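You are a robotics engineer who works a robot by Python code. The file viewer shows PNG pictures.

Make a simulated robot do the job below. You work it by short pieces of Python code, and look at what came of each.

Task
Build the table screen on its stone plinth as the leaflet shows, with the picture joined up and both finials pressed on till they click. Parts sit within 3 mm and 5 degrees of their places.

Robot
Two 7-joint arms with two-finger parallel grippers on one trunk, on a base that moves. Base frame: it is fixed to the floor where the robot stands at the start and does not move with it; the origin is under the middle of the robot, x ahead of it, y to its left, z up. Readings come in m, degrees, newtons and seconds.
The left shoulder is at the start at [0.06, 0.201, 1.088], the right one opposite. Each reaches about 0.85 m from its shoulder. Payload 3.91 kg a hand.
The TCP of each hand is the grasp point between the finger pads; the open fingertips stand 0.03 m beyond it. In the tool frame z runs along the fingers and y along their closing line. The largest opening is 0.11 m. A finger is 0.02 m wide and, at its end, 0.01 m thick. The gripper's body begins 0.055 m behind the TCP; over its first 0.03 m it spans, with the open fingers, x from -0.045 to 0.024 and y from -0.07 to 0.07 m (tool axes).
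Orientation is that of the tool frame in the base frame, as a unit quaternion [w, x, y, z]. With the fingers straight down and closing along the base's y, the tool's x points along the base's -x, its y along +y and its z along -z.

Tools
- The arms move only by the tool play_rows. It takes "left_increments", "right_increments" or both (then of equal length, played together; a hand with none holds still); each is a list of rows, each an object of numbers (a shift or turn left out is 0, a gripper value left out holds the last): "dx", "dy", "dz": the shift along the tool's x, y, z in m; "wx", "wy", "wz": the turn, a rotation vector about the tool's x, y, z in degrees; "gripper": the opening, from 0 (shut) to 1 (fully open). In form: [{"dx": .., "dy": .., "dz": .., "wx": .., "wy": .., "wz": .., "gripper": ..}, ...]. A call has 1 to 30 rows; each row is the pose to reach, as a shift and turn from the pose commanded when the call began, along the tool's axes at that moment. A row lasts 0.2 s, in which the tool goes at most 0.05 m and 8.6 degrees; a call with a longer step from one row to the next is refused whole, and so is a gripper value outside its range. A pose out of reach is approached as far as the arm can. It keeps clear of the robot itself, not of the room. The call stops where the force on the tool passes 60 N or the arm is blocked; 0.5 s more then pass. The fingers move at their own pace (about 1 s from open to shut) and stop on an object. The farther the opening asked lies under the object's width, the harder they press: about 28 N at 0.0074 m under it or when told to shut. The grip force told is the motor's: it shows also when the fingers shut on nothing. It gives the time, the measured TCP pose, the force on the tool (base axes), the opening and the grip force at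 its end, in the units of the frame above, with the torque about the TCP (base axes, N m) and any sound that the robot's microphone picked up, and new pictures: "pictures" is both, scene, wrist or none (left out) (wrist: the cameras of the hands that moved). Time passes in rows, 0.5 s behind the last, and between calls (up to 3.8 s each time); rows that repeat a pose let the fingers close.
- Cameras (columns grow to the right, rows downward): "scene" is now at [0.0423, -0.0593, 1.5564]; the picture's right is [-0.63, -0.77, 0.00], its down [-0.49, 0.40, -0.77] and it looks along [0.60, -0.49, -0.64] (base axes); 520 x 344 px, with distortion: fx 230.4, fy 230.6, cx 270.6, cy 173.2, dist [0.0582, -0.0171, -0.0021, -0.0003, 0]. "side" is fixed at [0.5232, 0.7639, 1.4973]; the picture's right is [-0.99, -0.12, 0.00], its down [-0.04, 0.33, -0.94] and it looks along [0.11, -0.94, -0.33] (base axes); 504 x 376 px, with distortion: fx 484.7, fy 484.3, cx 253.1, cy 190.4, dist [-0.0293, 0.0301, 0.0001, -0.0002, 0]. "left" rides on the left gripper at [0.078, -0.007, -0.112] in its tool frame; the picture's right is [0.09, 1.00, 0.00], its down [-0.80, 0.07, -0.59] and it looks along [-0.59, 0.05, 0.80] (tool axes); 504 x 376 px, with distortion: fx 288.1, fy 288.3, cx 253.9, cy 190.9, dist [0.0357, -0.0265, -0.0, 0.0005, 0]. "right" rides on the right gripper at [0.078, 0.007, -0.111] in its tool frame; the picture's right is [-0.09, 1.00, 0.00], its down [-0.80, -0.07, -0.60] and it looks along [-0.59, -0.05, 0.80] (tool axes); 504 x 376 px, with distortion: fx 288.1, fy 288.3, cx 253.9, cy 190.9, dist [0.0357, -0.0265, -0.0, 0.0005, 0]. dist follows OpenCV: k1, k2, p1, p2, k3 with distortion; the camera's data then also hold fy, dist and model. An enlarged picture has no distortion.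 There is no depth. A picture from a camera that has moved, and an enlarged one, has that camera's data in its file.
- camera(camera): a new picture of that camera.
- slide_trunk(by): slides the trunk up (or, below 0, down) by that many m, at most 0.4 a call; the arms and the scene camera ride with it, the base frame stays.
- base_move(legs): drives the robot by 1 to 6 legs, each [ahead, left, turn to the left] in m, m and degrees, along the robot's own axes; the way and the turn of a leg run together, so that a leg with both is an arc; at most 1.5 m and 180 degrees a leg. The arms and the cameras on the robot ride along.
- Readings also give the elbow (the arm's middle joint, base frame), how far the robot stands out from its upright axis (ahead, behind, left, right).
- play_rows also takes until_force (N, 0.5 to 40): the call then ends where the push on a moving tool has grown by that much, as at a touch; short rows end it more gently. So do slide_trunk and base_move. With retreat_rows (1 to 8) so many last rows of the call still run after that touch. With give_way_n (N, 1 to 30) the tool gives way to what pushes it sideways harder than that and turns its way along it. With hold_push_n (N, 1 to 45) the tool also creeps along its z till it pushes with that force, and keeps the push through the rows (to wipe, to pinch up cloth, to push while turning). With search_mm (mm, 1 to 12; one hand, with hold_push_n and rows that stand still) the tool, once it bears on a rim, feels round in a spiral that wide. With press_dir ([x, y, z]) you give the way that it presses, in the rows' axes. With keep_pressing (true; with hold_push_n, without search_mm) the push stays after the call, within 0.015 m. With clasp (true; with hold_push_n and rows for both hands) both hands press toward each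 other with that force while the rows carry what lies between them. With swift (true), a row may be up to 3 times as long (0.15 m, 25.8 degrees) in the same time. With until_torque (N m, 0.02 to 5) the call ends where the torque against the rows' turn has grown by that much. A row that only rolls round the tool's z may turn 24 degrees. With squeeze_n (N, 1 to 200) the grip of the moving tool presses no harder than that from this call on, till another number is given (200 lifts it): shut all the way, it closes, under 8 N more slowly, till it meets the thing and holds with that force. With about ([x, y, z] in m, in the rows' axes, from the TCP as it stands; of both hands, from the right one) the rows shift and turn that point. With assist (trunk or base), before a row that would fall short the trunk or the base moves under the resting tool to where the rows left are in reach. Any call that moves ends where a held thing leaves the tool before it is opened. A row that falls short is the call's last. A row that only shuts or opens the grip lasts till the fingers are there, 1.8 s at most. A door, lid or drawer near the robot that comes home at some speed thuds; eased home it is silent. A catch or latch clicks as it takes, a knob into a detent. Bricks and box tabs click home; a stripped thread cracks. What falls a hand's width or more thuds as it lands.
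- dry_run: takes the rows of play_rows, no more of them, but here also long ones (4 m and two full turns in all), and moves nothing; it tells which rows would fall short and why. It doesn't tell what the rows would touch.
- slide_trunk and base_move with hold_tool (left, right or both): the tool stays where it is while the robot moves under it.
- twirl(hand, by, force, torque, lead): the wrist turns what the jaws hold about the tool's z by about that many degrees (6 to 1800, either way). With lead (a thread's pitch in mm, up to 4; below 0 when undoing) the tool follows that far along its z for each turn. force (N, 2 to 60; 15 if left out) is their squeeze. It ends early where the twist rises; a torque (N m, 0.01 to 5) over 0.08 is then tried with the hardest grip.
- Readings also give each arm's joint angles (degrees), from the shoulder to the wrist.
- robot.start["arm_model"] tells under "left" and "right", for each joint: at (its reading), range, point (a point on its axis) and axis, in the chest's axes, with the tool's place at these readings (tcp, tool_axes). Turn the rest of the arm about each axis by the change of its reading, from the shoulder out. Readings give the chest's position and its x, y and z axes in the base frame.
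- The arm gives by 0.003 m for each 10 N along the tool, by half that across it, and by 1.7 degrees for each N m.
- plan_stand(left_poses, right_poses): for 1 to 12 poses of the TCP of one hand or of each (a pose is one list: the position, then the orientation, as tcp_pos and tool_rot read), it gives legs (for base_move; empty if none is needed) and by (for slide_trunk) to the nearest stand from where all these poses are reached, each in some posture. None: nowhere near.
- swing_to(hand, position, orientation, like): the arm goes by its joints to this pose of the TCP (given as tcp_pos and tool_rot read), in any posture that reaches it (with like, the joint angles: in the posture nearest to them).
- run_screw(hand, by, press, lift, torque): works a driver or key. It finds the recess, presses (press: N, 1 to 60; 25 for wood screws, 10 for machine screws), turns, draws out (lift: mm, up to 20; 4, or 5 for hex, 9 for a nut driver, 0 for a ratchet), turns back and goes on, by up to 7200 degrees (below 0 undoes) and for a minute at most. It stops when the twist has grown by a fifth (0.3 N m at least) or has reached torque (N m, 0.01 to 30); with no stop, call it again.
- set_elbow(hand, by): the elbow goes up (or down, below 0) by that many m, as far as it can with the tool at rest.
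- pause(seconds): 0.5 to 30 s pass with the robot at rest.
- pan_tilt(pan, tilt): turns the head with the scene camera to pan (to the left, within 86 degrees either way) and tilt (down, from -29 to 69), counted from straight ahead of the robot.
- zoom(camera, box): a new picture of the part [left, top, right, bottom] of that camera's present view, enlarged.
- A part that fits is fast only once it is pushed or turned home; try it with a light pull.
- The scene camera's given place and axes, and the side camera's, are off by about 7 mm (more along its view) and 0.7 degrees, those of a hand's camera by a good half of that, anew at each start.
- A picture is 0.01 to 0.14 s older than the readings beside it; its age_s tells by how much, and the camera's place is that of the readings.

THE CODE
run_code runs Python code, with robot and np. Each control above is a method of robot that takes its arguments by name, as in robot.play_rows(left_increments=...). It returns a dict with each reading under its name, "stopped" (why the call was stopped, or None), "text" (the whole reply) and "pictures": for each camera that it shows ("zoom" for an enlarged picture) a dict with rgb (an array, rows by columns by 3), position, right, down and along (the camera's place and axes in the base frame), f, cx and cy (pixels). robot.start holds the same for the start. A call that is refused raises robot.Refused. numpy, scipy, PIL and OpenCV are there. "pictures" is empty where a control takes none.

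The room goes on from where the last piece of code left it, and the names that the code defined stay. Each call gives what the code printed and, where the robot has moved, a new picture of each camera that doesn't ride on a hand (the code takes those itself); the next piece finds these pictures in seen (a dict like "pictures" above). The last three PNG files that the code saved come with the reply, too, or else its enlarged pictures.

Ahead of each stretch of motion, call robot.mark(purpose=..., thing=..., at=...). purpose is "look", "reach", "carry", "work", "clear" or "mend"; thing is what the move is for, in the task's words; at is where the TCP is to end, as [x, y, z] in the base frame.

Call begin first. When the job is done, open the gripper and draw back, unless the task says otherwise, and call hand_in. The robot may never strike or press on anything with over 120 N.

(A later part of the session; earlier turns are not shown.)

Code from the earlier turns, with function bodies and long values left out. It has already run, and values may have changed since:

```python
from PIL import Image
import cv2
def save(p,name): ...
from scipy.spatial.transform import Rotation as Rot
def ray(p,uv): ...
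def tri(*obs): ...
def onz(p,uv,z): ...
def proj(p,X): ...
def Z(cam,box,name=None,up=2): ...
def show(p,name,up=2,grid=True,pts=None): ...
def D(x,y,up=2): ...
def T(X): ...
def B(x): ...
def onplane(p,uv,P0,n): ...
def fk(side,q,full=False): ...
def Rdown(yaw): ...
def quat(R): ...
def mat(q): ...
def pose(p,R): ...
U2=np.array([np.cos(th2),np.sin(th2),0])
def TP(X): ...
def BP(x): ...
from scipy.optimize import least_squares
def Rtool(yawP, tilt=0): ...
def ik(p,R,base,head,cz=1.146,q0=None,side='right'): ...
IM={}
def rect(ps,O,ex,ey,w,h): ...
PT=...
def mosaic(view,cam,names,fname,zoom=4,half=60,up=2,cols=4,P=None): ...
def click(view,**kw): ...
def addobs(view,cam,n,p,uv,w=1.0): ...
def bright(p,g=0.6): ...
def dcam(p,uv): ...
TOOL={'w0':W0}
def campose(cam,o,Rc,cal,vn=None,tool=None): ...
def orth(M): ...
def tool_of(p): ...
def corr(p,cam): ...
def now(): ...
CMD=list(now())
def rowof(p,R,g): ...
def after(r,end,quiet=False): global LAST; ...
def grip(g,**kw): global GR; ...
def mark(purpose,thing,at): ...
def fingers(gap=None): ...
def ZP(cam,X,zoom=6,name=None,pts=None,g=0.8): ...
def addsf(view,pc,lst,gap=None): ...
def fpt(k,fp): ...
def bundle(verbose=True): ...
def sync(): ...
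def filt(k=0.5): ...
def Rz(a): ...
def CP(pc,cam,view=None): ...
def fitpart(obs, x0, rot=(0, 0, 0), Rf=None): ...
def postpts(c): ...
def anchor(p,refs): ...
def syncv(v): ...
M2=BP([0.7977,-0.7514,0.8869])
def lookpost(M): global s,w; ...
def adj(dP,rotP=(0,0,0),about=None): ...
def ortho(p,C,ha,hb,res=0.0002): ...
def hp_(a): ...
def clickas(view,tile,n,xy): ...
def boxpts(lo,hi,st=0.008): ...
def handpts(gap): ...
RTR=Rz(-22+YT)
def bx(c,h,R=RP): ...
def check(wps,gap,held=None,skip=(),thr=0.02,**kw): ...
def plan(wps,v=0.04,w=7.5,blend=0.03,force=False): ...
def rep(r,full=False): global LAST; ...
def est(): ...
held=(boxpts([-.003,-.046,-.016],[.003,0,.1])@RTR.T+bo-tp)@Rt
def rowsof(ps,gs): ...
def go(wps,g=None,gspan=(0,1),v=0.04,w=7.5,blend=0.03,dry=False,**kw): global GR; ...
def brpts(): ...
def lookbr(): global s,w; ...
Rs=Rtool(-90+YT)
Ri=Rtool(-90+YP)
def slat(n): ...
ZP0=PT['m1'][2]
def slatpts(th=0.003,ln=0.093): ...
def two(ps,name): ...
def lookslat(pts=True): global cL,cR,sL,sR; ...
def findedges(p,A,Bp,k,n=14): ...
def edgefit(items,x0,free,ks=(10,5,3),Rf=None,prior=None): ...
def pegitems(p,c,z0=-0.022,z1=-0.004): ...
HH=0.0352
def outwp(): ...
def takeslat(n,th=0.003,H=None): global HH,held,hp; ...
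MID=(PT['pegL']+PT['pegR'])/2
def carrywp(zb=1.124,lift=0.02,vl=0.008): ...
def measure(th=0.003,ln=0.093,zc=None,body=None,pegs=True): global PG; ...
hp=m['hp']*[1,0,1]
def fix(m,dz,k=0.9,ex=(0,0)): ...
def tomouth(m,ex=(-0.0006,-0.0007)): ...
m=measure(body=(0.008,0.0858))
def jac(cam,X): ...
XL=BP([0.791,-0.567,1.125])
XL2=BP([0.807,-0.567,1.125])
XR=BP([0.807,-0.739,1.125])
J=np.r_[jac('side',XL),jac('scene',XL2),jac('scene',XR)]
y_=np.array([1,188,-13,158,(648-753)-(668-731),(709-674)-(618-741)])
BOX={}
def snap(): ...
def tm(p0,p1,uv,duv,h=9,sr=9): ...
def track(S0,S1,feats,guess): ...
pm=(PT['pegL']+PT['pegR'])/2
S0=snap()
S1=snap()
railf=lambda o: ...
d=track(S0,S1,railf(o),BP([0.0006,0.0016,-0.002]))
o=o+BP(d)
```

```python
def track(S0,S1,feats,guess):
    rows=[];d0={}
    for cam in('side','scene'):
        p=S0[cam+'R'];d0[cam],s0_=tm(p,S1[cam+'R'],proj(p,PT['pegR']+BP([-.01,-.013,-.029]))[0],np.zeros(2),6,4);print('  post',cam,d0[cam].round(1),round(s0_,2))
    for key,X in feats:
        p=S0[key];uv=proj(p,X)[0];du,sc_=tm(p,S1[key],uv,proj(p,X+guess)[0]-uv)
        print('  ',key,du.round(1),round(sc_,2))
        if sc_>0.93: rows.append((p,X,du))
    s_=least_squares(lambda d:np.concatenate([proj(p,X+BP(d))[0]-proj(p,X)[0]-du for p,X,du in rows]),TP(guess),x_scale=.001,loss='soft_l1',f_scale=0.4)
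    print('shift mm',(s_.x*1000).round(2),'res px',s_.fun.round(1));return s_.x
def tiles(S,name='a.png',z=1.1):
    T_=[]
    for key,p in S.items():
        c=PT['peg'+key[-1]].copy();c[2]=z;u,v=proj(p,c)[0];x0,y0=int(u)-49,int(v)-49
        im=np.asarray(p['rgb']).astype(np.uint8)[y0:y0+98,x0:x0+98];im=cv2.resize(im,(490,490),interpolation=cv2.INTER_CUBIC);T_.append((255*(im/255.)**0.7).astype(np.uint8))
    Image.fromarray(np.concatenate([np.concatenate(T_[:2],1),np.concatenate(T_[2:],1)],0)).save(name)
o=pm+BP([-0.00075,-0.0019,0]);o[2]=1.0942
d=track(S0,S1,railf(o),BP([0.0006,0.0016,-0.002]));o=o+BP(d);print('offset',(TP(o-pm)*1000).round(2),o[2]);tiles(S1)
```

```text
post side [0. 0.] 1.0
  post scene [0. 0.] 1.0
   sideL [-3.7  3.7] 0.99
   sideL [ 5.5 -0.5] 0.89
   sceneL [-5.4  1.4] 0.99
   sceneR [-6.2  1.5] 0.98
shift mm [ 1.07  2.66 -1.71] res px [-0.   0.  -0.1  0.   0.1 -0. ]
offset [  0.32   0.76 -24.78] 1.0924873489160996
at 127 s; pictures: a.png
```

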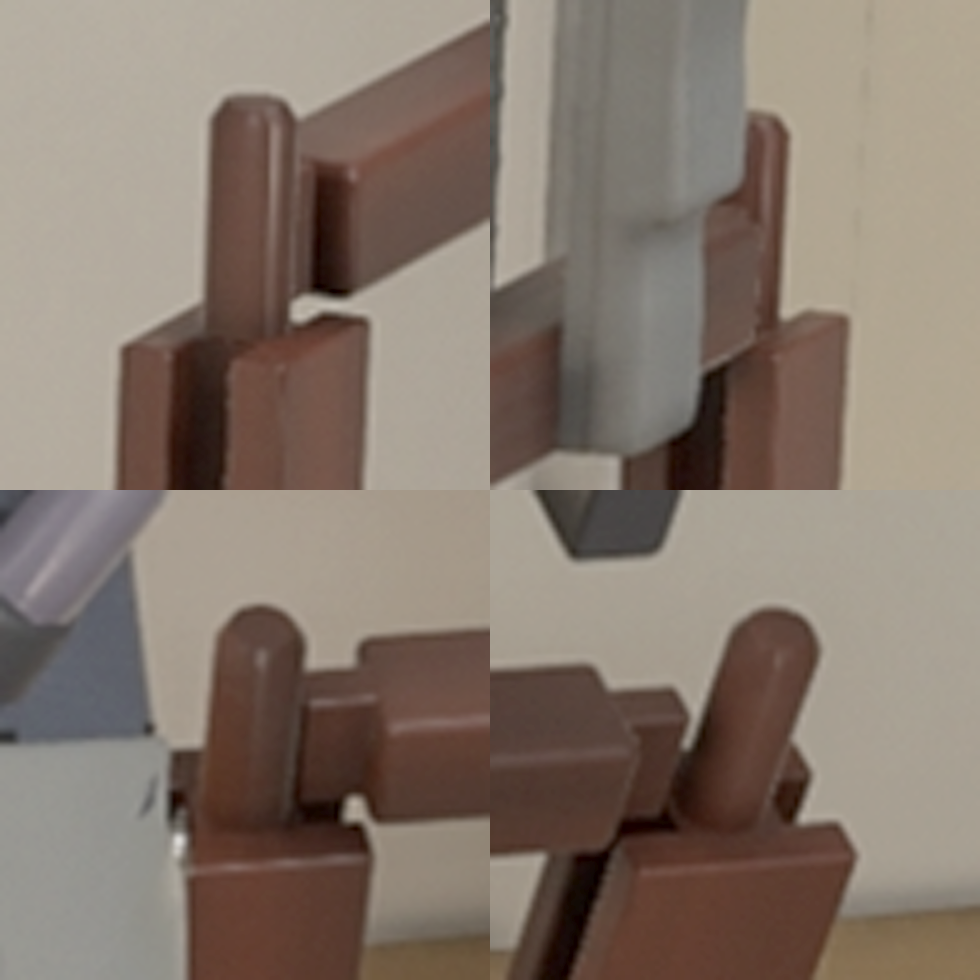

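```python
def slide(dz,ex=(0,0),f=4):
    e=list(ex)
    return go([adj(e+[-0.001])+(0.002,),adj(e+[-0.012])+(0.003,),adj(e+[dz+0.006]),adj(e+[dz-0.004])+(0.003,)],v=0.011,until_force=f,blend=0.0003)
ref=est()[0]
r=slide(0.9223-o[2],(-0.0001,-0.0001))
print((TP(est()[0]-ref)*1000).round(1),(0.9223-o[2])*1000)
ZP('side',MID+[0,0,0.04],7,'a.png');ZP('side',MID+[0,0,0.2],4,'b.png');
```

```text
t 134.5 stop: stopped in row 19 (right hand): the force on the tool changed by as mu | P [ 0.7978 -0.6799  0.9708] F(P) [ 0.7 -0.8  0.4] Tq [ 0.01 -0.02  0.03] gap 0.0148 gf 28.1
   q [57.8, 36.9, -56.8, 83.3, 41.5, 58.8, 30.7] elb [ 0.657 -0.448  1.338] chest z 1.1447
   cam-based P [ 0.796  -0.6802  0.9726]  minus aim mm [-1.5 -2.3 23.7] deg [-0.04  0.09 -0.29]
[  -1.2   -3.2 -151.3] -170.18734891609955
at 135 s; pictures: scene, side, a.png, b.png
```

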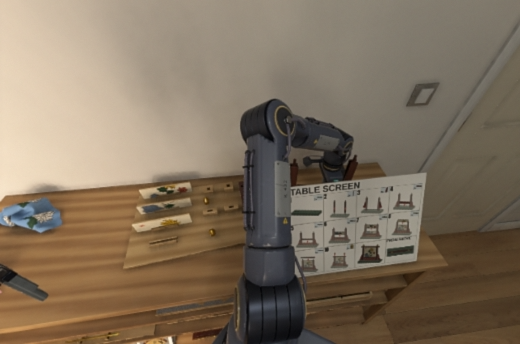

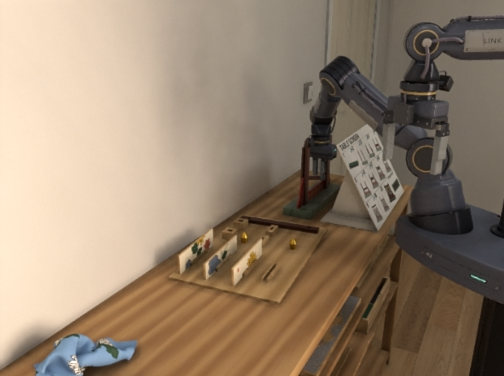

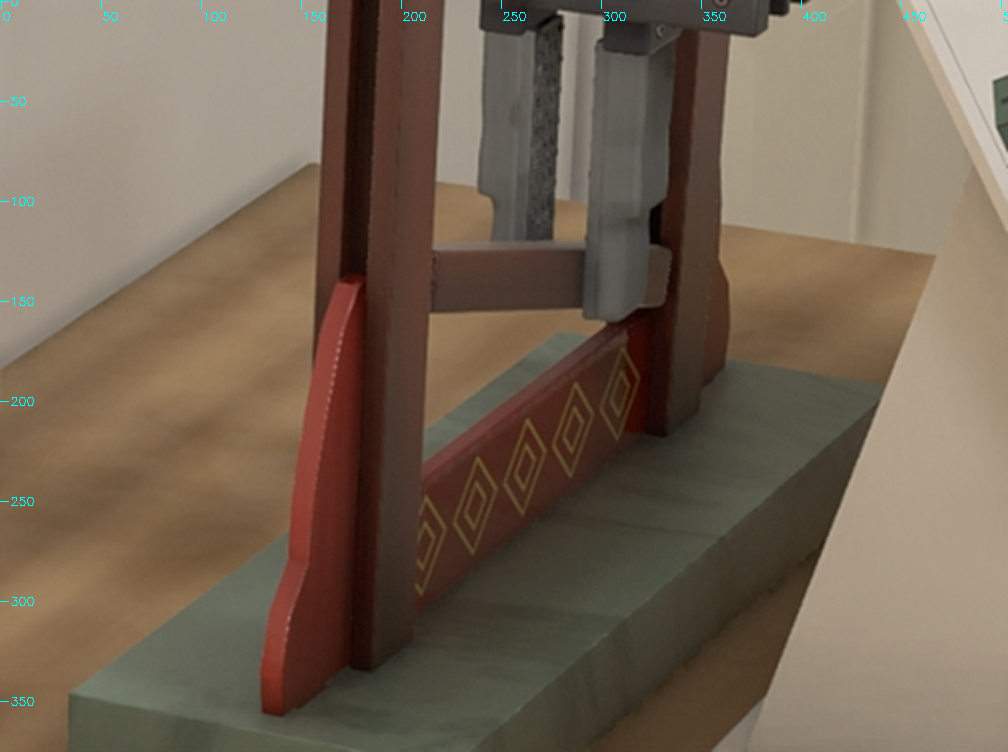

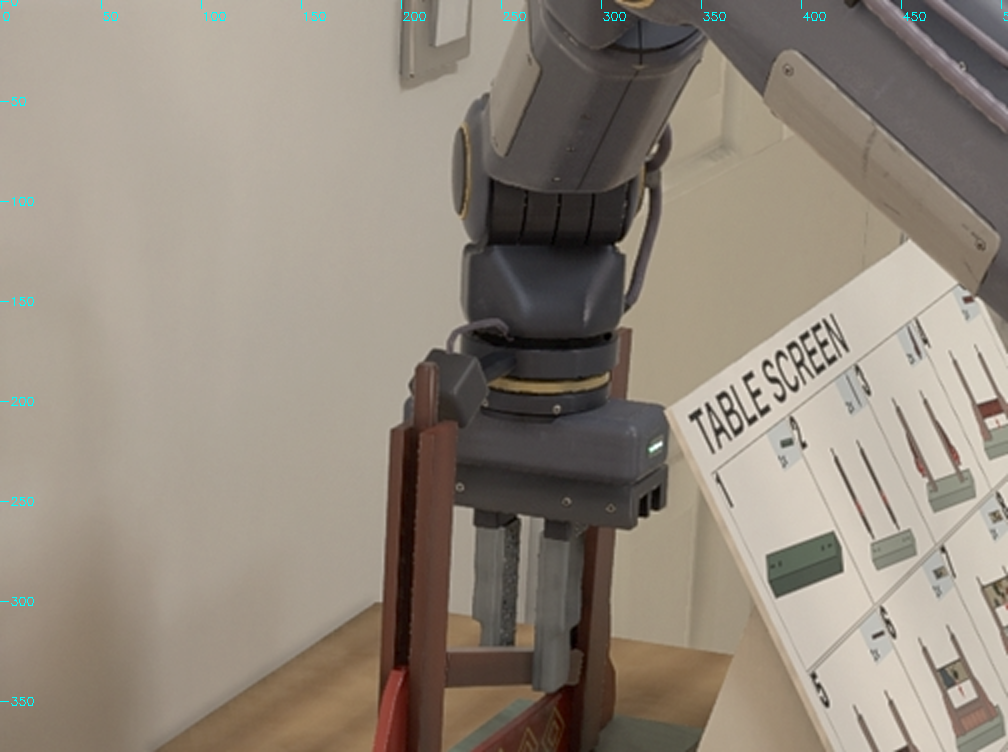

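```python
sA=ZP('side',MID+[0,0,0.065],14,'a.png',g=0.55)
p=robot.camera(camera='right')['pictures']['right'];wA=corr(p,'right');show(bright(wA,0.6),'b.png')
S2=snap();tiles(S2,'c.png')
for key in S2:
    c=PT['peg'+key[-1]];print(key,tm(S1[key],S2[key],proj(S1[key],c+BP([.01 if key=='sideL' else -.01,.013 if key=='sideL' else -.013,-.029]))[0],np.zeros(2),6,9))
```

```text
sideL (array([2.2727, 0.    ]), 0.9946122169494629)
sideR (array([7.4545, 0.8182]), 0.9831286668777466)
sceneL (array([0.5455, 1.9091]), 0.9675350785255432)
sceneR (array([-6.2727, -9.3636]), 0.9405548572540283)
at 135 s; pictures: a.png, b.png, c.png
```

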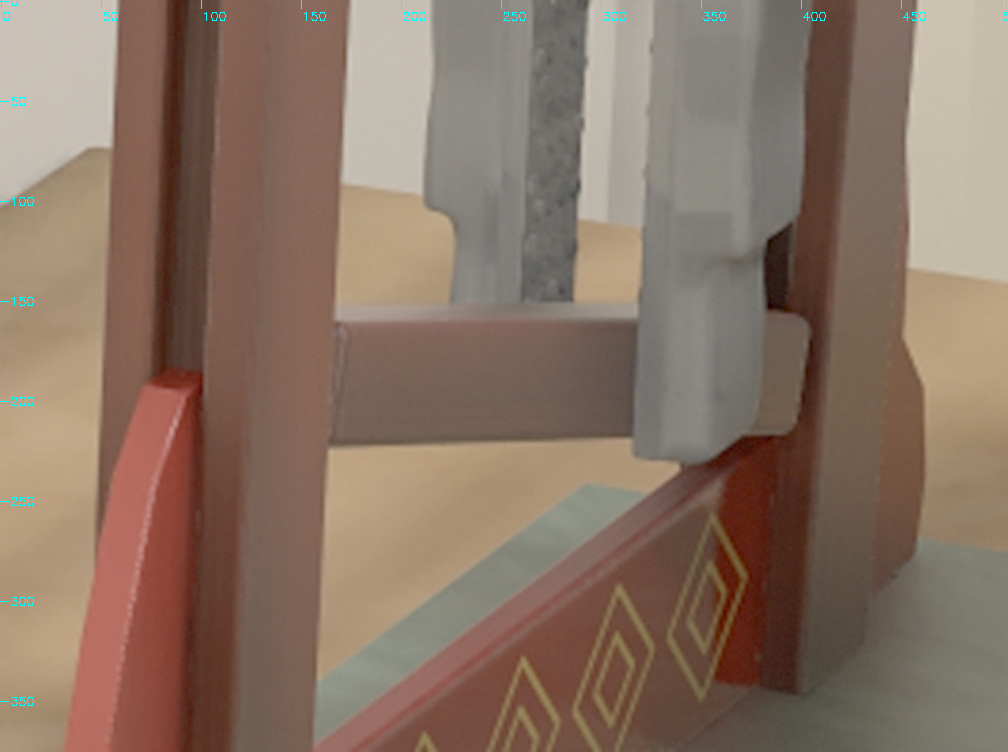

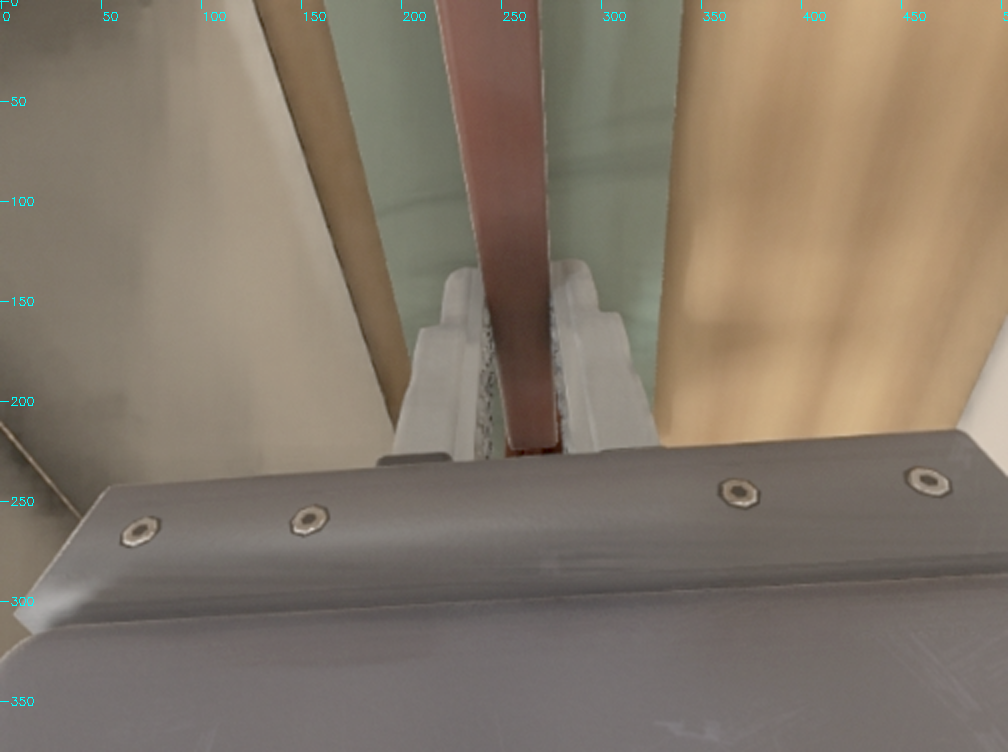

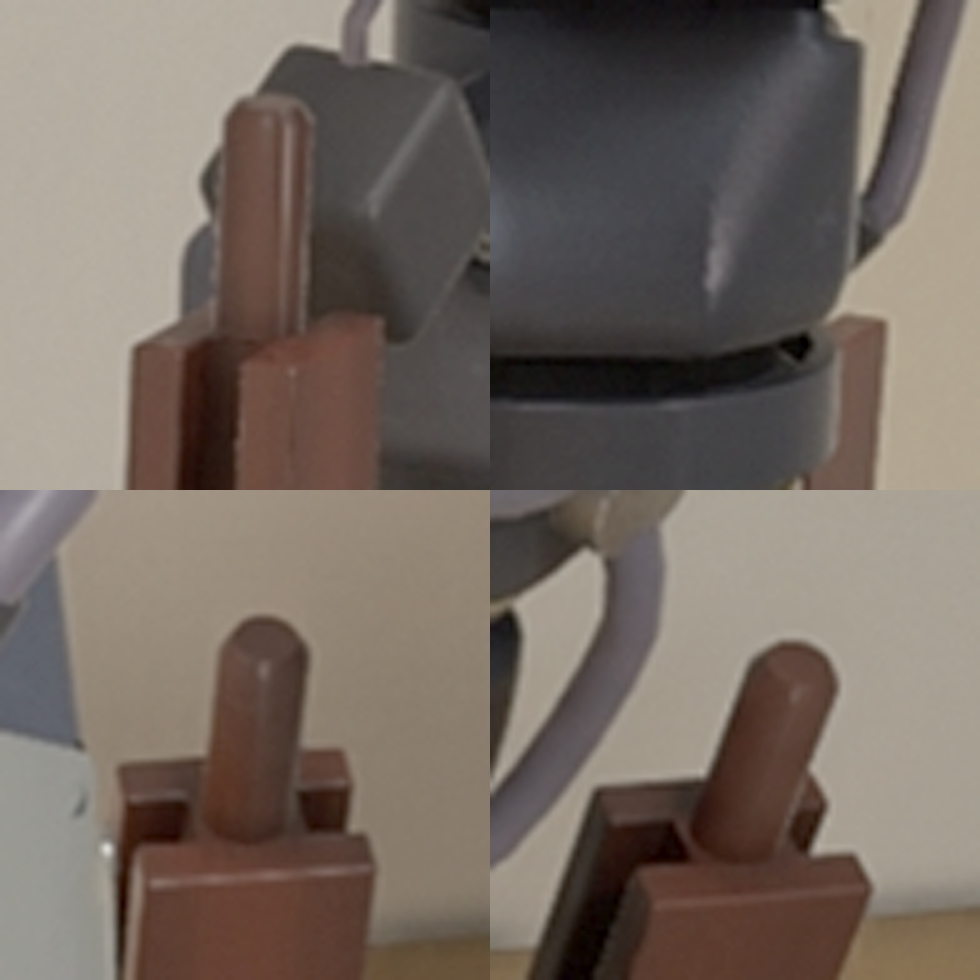

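```python
mark('mend','lower rail',CMD[0]+BP([0.0013,0.0012,-0.019]))
r=go([adj([0.0013,0.0012,-0.001]),adj([0.0013,0.0018,-0.025])],v=0.0025,until_force=14,blend=0.0005)
print((TP(est()[0]-ref)*1000).round(1))
ZP('side',MID+[0,0,0.04],7,'a.png',g=0.6);S2=snap();tiles(S2,'c.png')
```

```text
t 137.3 stop:  | P [ 0.8    -0.676   0.9529] F(P) [-1.3 -0.3  8.7] Tq [-0.29  0.02  0.05] gap 0.0148 gf 28.1
   q [58.4, 39.2, -55.4, 83.3, 42.8, 56.4, 30.5] elb [ 0.669 -0.452  1.33 ] chest z 1.1448
   cam-based P [ 0.7992 -0.6772  0.9532]  minus aim mm [1.8 1.2 5.6] deg [-0.55 -0.04 -0.17]
[   1.6    0.2 -170.1]
at 137 s; pictures: scene, side, a.png, c.png
```

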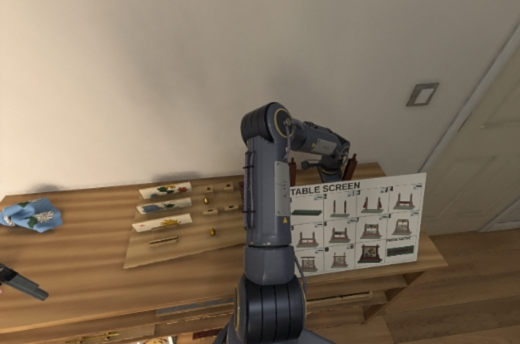

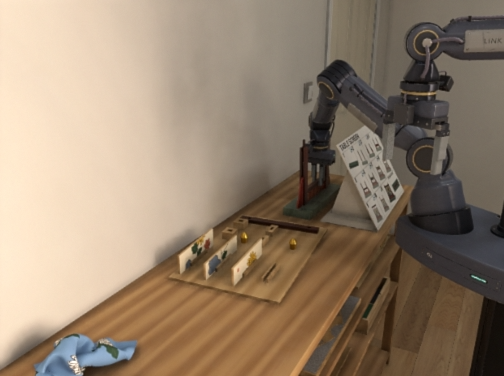

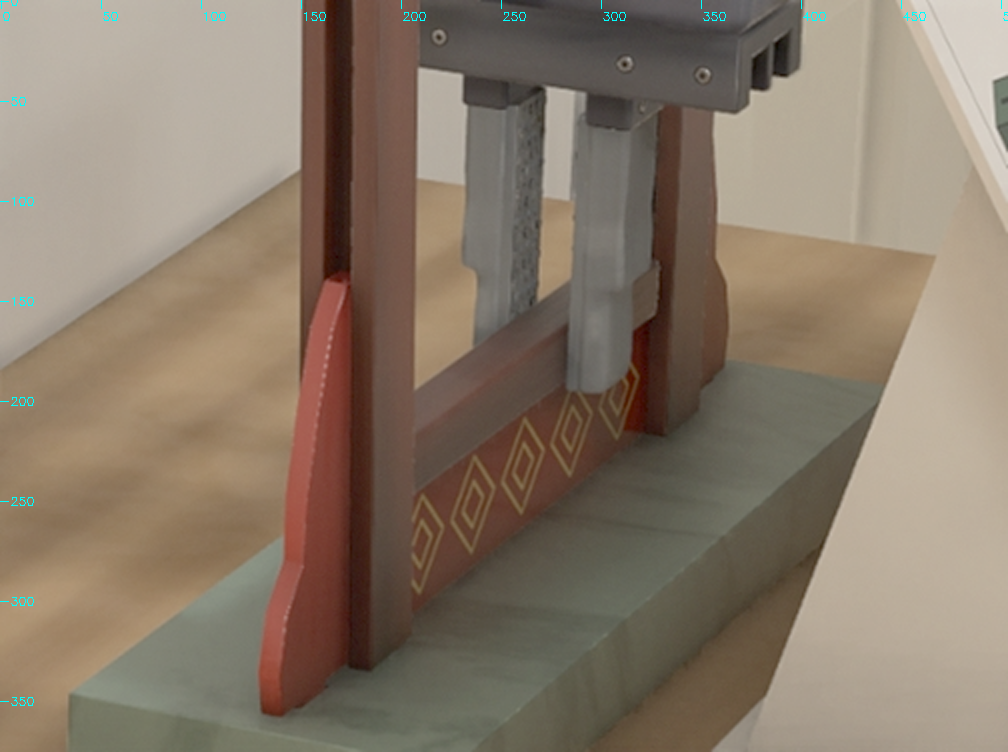

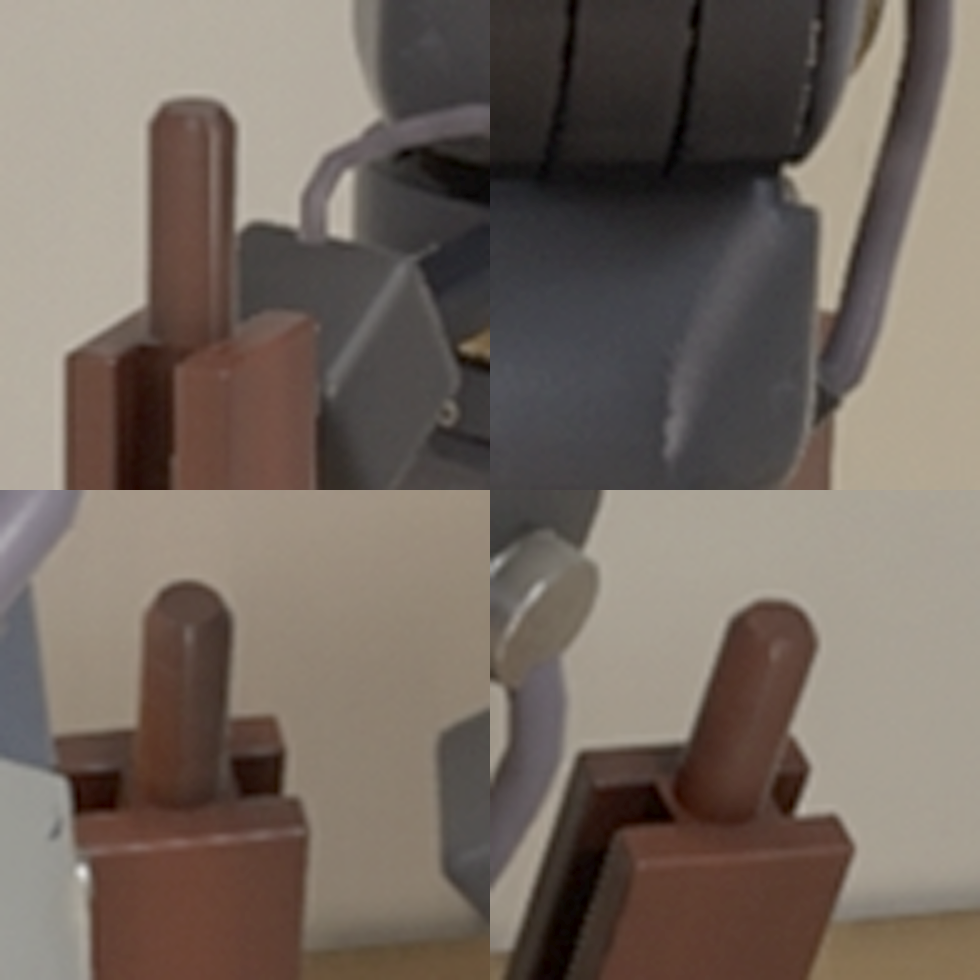

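```python
wpa=outwp()
mark('clear','lower rail',wpa[-1][0])
r=go([adj([-0.0005,-0.0005,0.004])],g=0.26,v=0.003)
r=go(outwp())
ZP('side',MID+[0,0,0.04],7,'a.png',g=0.6);S2=snap();tiles(S2,'c.png')
def pegs():
    S=snap();out={}
    for k in'LR':
        c=PT['peg'+k];x,E,wf,md=edgefit(pegitems(S['side'+k],c,-.02,-.004)+pegitems(S['scene'+k],c,-.02,-.004),np.r_[TP(c),0,0,0],[1,1,0,0,0,0],ks=(6,3,2));out[k]=x[:3]
        print('peg',k,x[:3],'d',((x[:3]-TP(c))*1000).round(1),round(md,2))
    return out
pegs()
ZP('right',M2+BP([0,.03,.06]),3,'b.png',g=0.6);
```

```text
t 139.1 stop:  | P [ 0.7994 -0.6763  0.9511] F(P) [-0.3 -0.6  0.1] Tq [ 0.01 -0.02 -0.04] gap 0.0286 gf 0.1
   q [58.7, 38.9, -55.1, 83.7, 43.0, 56.5, 30.2] elb [ 0.669 -0.449  1.33 ] chest z 1.1447
   cam-based P [ 0.7986 -0.6777  0.9524]  minus aim mm [1.8 1.2 0.8] deg [-0.05  0.01 -0.21]
t 142.1 stop:  | P [ 0.7999 -0.6771  1.1638] F(P) [ 0.2 -0.5 -0.4] Tq [-0.   -0.02 -0.04] gap 0.0286 gf 0.0
   q [48.2, 21.2, -67.6, 69.1, 26.8, 82.7, 41.3] elb [ 0.595 -0.442  1.407] chest z 1.1445
   cam-based P [ 0.7992 -0.6774  1.1657]  minus aim mm [2.4 1.5 0.7] deg [-0.11  0.13 -0.2 ]
peg L [ 0.7988 -0.552   1.1173] d [0.1 0.  0. ] 0.51
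peg R [ 0.7984 -0.7525  1.1173] d [ 0.1 -0.3  0. ] 0.52
at 142 s; pictures: scene, side, a.png, c.png, b.png
```

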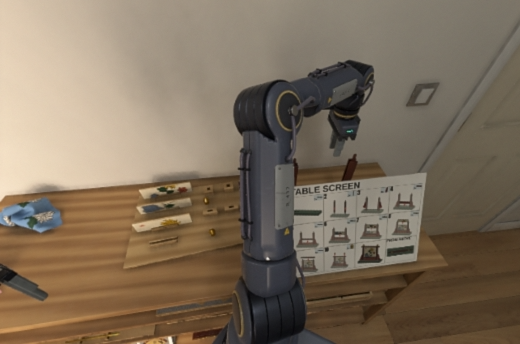

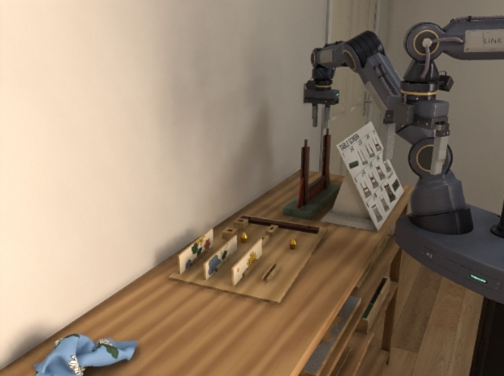

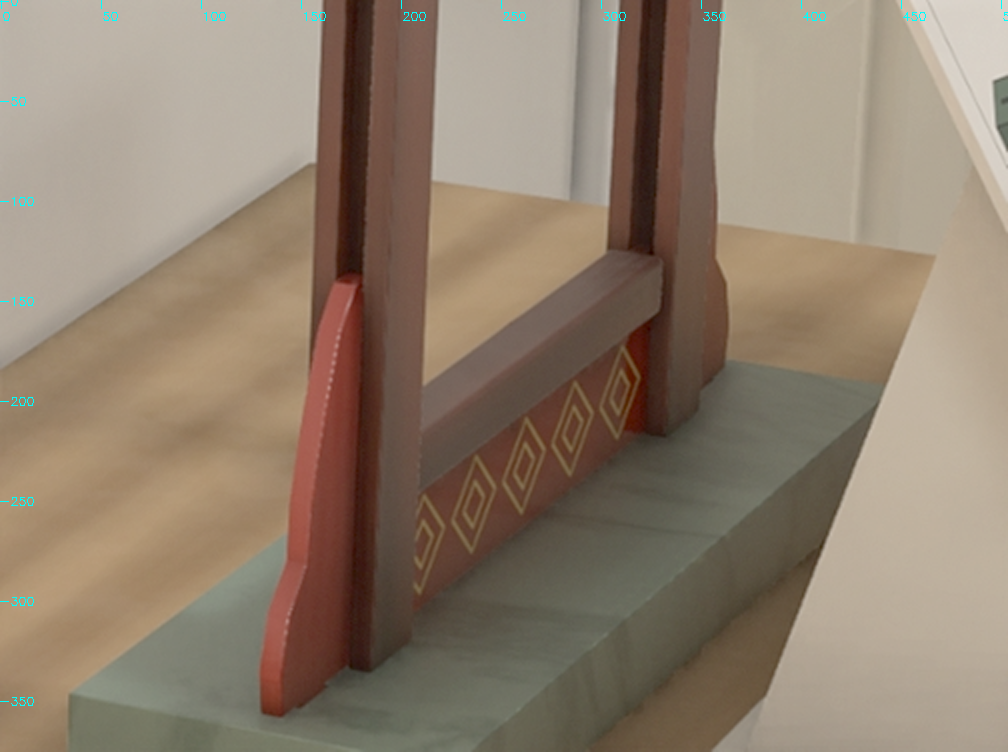

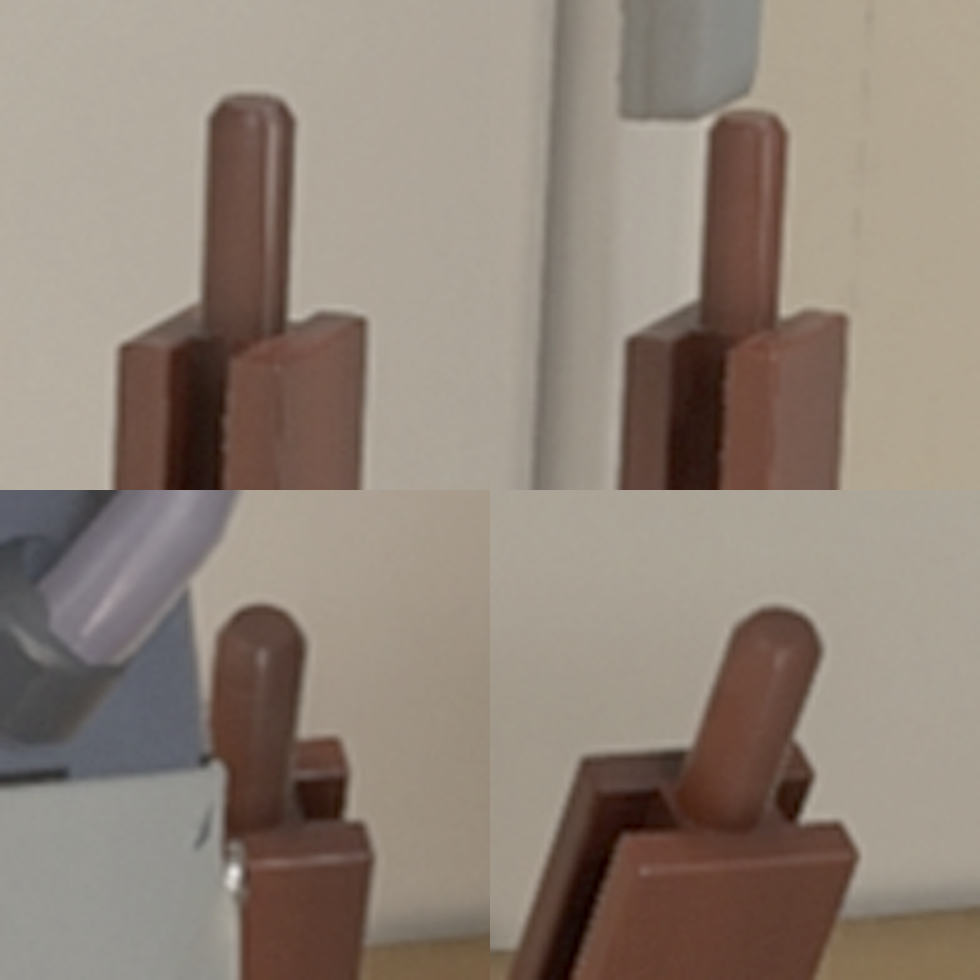

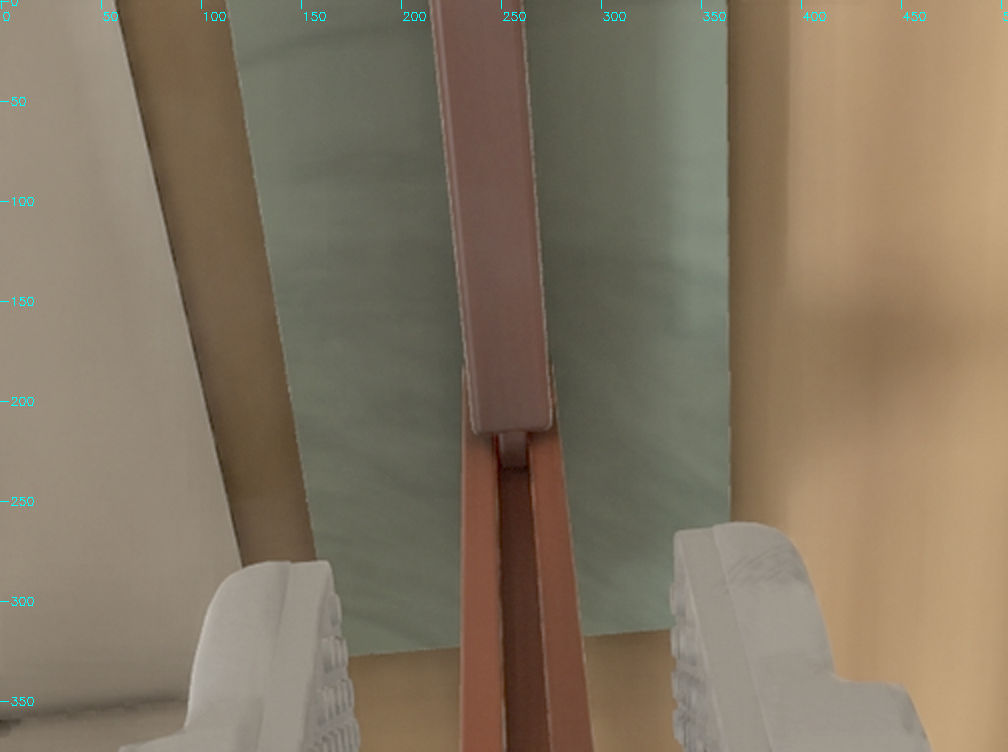

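```python
def reachslat(n,thing,view):
    global gs
    filt(0.5)
    c,y,l=slat(n);gs=c+RTR@[0,-.0275,0];gs[2]=0.914
    h=gs.copy();h[2]=c[2]+0.04
    wp=[(BP([0.80,-0.50,1.17]),Ri),(h+BP([0,-0.03,0.05]),Rs),(h,Rs,0.02)]
    check(wp,0.026);go(wp+[(gs,Rs)],dry=True)
    mark('reach',thing,gs)
    r=go(wp,g=0.22)
    mosaic(view,'right',[n+'TR','fin2','topTR'],'a.png');TOOL[view]=now()
    IM[view]=ZP('right',gs+BP([0,-0.01,0]),2,'b.png',g=0.9,pts=[c+RTR@[x,yy,0] for x in(-.003,.003) for yy in(-.093,-.06,-.03,0,.03)])
reachslat('bot','picture slat with the rock','w12')
```

```text
clearances {('finger', 'bot'): (np.float64(14.0), 1.0)}
21 rows every row is in reach
t 146.9 stop:  | P [ 0.8389 -0.1038  0.9545] F(P) [-0.4 -0.5 -0.2] Tq [ 0.04 -0.02 -0.03] gap 0.0254 gf 0.1
   q [-0.3, 58.5, -52.1, 64.6, 28.7, 61.4, 103.3] elb [ 0.582 -0.195  1.31 ] chest z 1.1441
   cam-based P [ 0.8379 -0.1037  0.9562]  minus aim mm [0.5 1.7 1.7] deg [ 0.07 -0.01 -0.06]
at 147 s; pictures: scene, side, a.png, b.png
```

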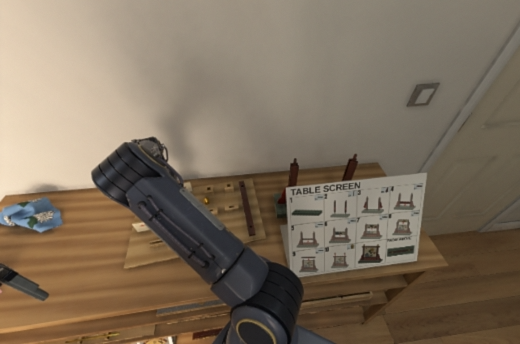

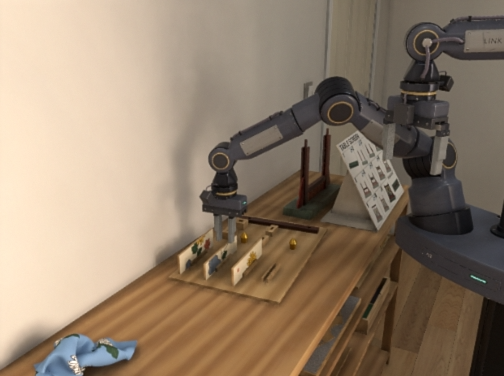

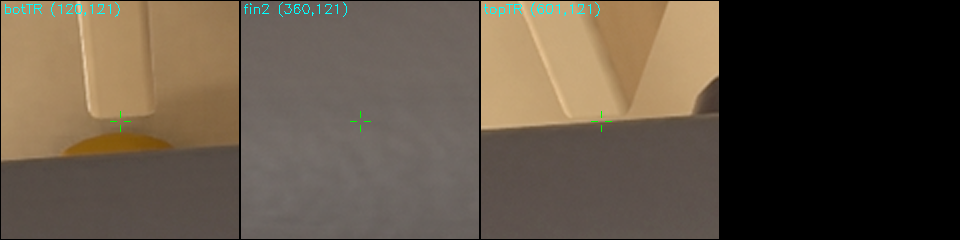

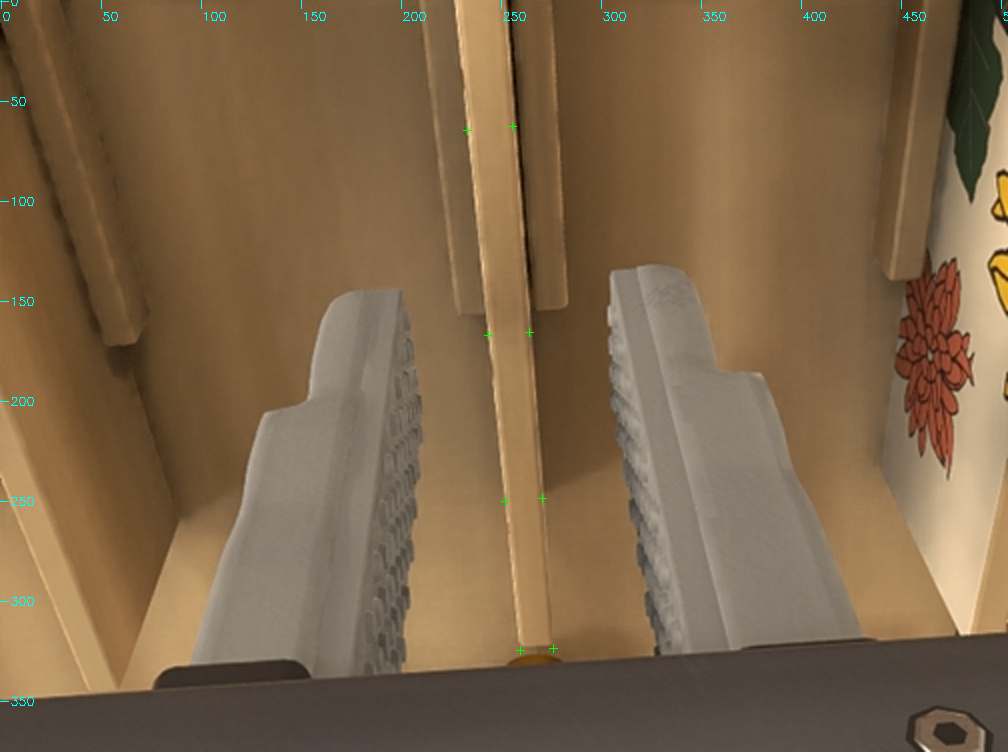

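```python
def pickcarry(n,thing,zseat):
    global m,hp,S0,o
    CMD[0]=CMD[0]+0.8*(est()[0]-CMD[0])
    r=go([(gs,Rs)],g=0.16,v=0.018)
    r=grip(0.0)
    if not 0.004<r['right_finger_gap']<0.007: print('bad grip');return
    takeslat(n);filt(0.5)
    wp,fin=carrywp();fin[2]+=zseat-ZP0;check(wp,0.006,held);go(wp,dry=True)
    mark('carry',thing,fin)
    r=go(wp)
    m=measure();hp=m['hp']*[1,0,1];S0=snap();o=m['o'].copy()
pickcarry('bot','picture slat with the rock',0.9373)
```

```text
t 148.3 stop:  | P [ 0.8374 -0.1049  0.9137] F(P) [-0.1 -0.7  0. ] Tq [-0.01 -0.02  0.02] gap 0.0187 gf 0.0
   q [1.9, 61.9, -50.1, 65.2, 30.1, 57.1, 102.3] elb [ 0.589 -0.19   1.289] chest z 1.1441
   cam-based P [ 0.8366 -0.1065  0.9152]  minus aim mm [-0.7 -1.1  1.2] deg [ 0.16  0.21 -0.09]
t 149.0 stop:  | P [ 0.8372 -0.1044  0.913 ] F(P) [0.7 0.  0.2] Tq [-0.  -0.1  0. ] gap 0.0054 gf 27.8
   q [1.8, 62.0, -50.1, 65.2, 30.1, 57.1, 102.4] elb [ 0.586 -0.189  1.29 ] chest z 1.1441
   cam-based P [ 0.836  -0.105   0.9149]  minus aim mm [-1.3  0.4  0.9] deg [0.07 0.11 0.03]
in hand [0.0267 0.0009 0.046 ] height 0.046176661327695656
clearances {('finger', 'tray'): (np.float64(19.3), 0.01), ('finger', 'both'): (np.float64(4.7), 0.01), ('held', 'tray'): (np.float64(3.2), 0.01), ('held', 'both'): (np.float64(-5.7), 0.02), ('held', 'pegL'): (np.float64(6.8), 1.0), ('held', 'pegR'): (np.float64(6.6), 1.0)}
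25 rows every row is in reach
t 154.5 stop:  | P [ 0.7982 -0.6793  1.1698] F(P) [-0.3 -1.  -0.1] Tq [-0.03 -0.01  0.  ] gap 0.0053 gf 28.3
   q [48.2, 21.0, -68.4, 68.7, 27.1, 83.5, 40.6] elb [ 0.593 -0.443  1.412] chest z 1.1432
   cam-based P [ 0.7964 -0.6796  1.1695]  minus aim mm [-2.  -0.8 -0.5] deg [-0.01 -0.01 -0.07]
peg L [ 0.7987 -0.5521  1.1173] d [-0. -0.  0.] n [14, 14, 14, 14] 0.69
peg R [ 0.7982 -0.7523  1.1173] d [-0.1 -0.1  0. ] n [14, 14, 14, 14] 0.61
part [ 0.7981 -0.6536  1.1242] [-0.23 -0.01  0.27] hand rot [-0.01 -0.01 -0.07] vs hand [ 0.8 -0.8  0.6] n [14, 14, 14, 14, 14, 14, 14, 14, 14, 14, 14, 14] 0.46
{'aL': -0.67, 'aR': -0.1, 'b': -1.44, 'zL': 1123.85, 'zR': 1124.6, 'span': 200.23}
at 155 s; pictures: scene, side, a.png
```

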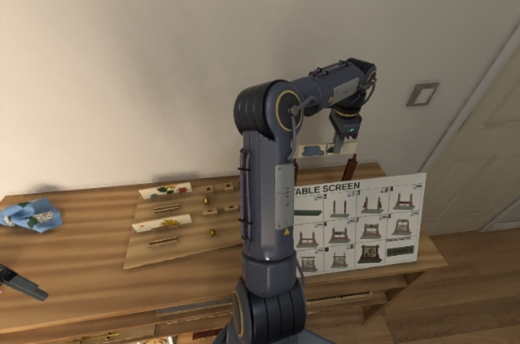

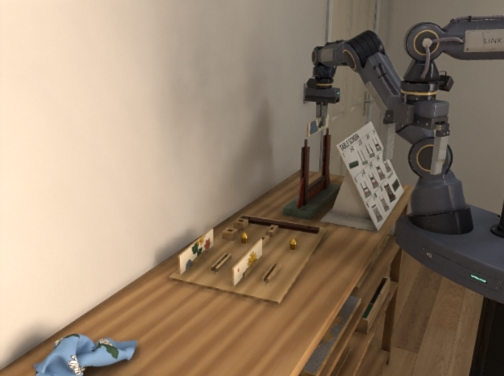

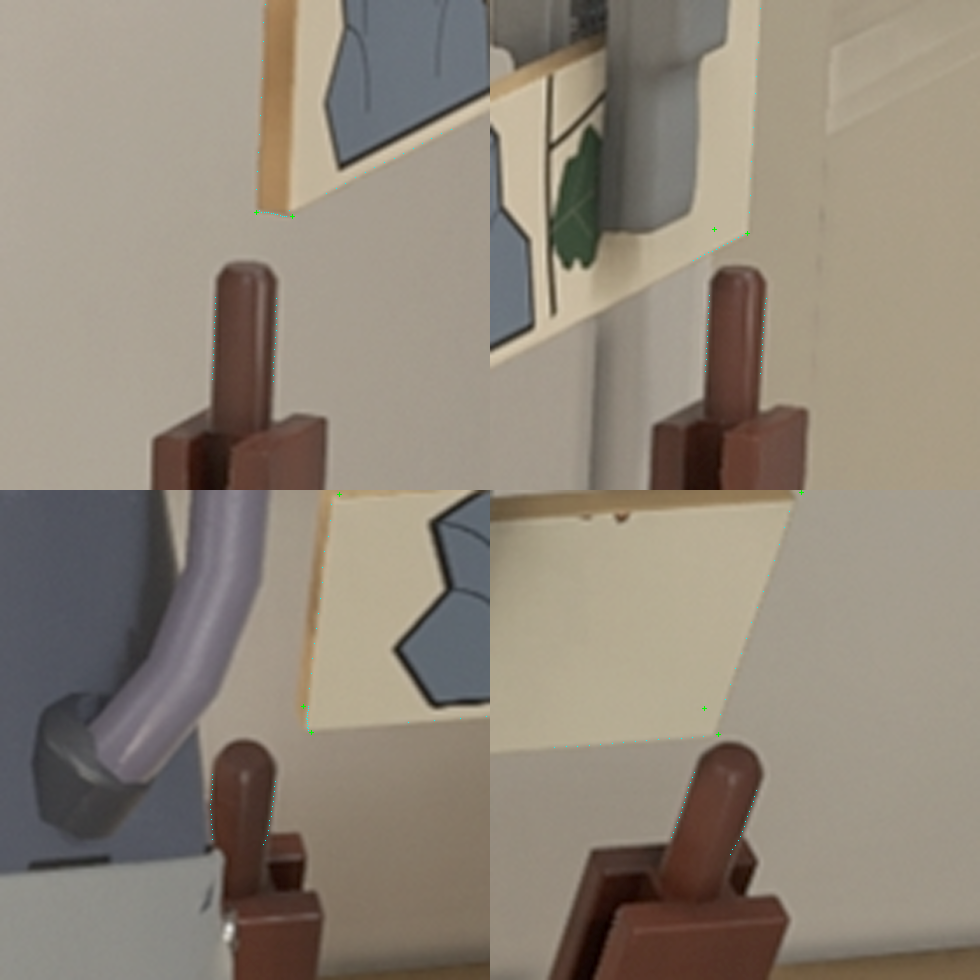

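```python
def meas2(S):
    th,ln=0.003,0.0928
    tp,Rt=est();o=tp+Rt@hp;rv=TP(Rot.from_matrix(Rt@Ri.T).as_rotvec());PG={}
    for k in'LR':
        c=PT['peg'+k];x,E,wf,md=edgefit(pegitems(S['side'+k],c,-.02,-.004)+pegitems(S['scene'+k],c,-.02,-.004),np.r_[TP(c),0,0,0],[1,1,0,0,0,0],ks=(5,3,2));PG[k]=x[:3]
    it=[(S['sideL'],[th,ln,0],[th,ln,HH]),(S['sideL'],[-th+.0003,ln,0],[-th+.0003,ln,HH]),(S['sideL'],[th,ln,0],[-th,ln,0]),(S['sceneL'],[-th,ln,0],[-th,ln,HH])]
    for cam in('side','scene'):
        L,R_=S[cam+'L'],S[cam+'R'];it+=[(R_,[-th,-ln,0],[-th,-ln,HH]),(L,[-th,ln,0],[-th,0.08,0]),(R_,[-th,-ln,0],[-th,-0.065,0])]
    x,E,wf,md=edgefit(it,np.r_[TP(o),rv],[1,1,1,1,0,1],ks=(4,3,2))
    eL,eR=TP(wf([0,ln,0])),TP(wf([0,-ln,0]));mid=(PG['L']+PG['R'])/2
    print('part',x[:3],np.degrees(x[3:]).round(2),'hand rot',np.degrees(rv).round(2),'n',[len(e[1]) for e in E],round(md,2))
    res=dict(aL=eL[0]-PG['L'][0],aR=eR[0]-PG['R'][0],b=x[1]-mid[1],zL=eL[2],zR=eR[2]);pr(res);res['o']=BP(x[:3]);return res
def pr(m): print({k:round(float(v)*1000,2) for k,v in m.items() if k not in('o','hp')})
def moved(m,d):
    n=dict(m);n['aL']+=d[0];n['aR']+=d[0];n['b']+=d[1];n['zL']+=d[2];n['zR']+=d[2];n['o']=m['o']+BP(d);pr(n);return n
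def autofeats(S,o):
    F=[]
    for key,rng in(('sideL',(0.0,0.096)),('sceneL',(0.0,0.096)),('sceneR',(-0.096,-0.0))):
        p=S[key];mask=np.zeros(p['rgb'].shape[:2],np.uint8)
        poly=proj(p,np.array([o+BP([-.003,y,z]) for y,z in((rng[0],.012),(rng[1]-.02,.012),(rng[1],HH+.002),(rng[0],HH+.002))]));cv2.fillPoly(mask,[poly.round().astype(np.int32)],255)
        cs=cv2.goodFeaturesToTrack(cv2.cvtColor(np.asarray(p['rgb']).astype(np.uint8),cv2.COLOR_RGB2GRAY),3,0.05,14,mask=mask,blockSize=7)
        for c in ([] if cs is None else cs[:,0]): F.append((key,onplane(p,c,o+BP([-.003,0,0]),U2)))
    return F
m0=meas2(S0);F0=autofeats(S0,m0['o']);c0=CMD[0].copy()
r=tomouth(m0,(0,0))
S1=snap();m=moved(m0,track(S0,S1,F0,CMD[0]-c0));m['aL']=m['aR']=(m['aL']+m['aR'])/2;tiles(S1)
```

```text
part [ 0.7977 -0.6524  1.1247] [-0.27 -0.01  0.09] hand rot [-0.01 -0.01 -0.07] n [14, 14, 14, 14, 14, 14, 14, 14, 14, 14] 0.23
{'aL': -0.83, 'aR': -0.93, 'b': -0.26, 'zL': 1124.25, 'zR': 1125.13}
t 156.0 stop:  | P [ 0.8005 -0.6785  1.1398] F(P) [-1.2 -0.3 -1. ] Tq [-0.01  0.03 -0.05] gap 0.0053 gf 27.6
   q [48.9, 22.8, -67.1, 72.1, 28.5, 79.1, 39.7] elb [ 0.599 -0.441  1.406] chest z 1.1432
   cam-based P [ 0.7997 -0.6783  1.1402]  minus aim mm [0.4 0.2 1.2] deg [-0.16 -0.05  0.01]
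  post side [0. 0.] 1.0
  post scene [0.3 0.1] 0.99
   sideL [-5.9 50.6] 0.99
   sideL [-5.7 52.1] 0.99
   sideL [-5.8 50.8] 0.98
   sceneL [-12.2  41.5] 0.97
   sceneL [-8.1 42.3] 0.99
   sceneL [-10.7  42.2] 0.99
   sceneR [-16.4  42.5] 0.98
   sceneR [-12.7  41.5] 0.97
   sceneR [-13.3  41.6] 0.95
shift mm [  1.75   0.59 -29.93] res px [ 0.2  0.2  0.  -0.1  0.1  0.7 -0.   0.2  0.  -0.2 -0.1 -0.2  0.1  0.
 -0.1 -0.   0.  -0.4]
{'aL': 0.92, 'aR': 0.82, 'b': 0.33, 'zL': 1094.33, 'zR': 1095.2}
at 156 s; pictures: scene, side, a.png
```

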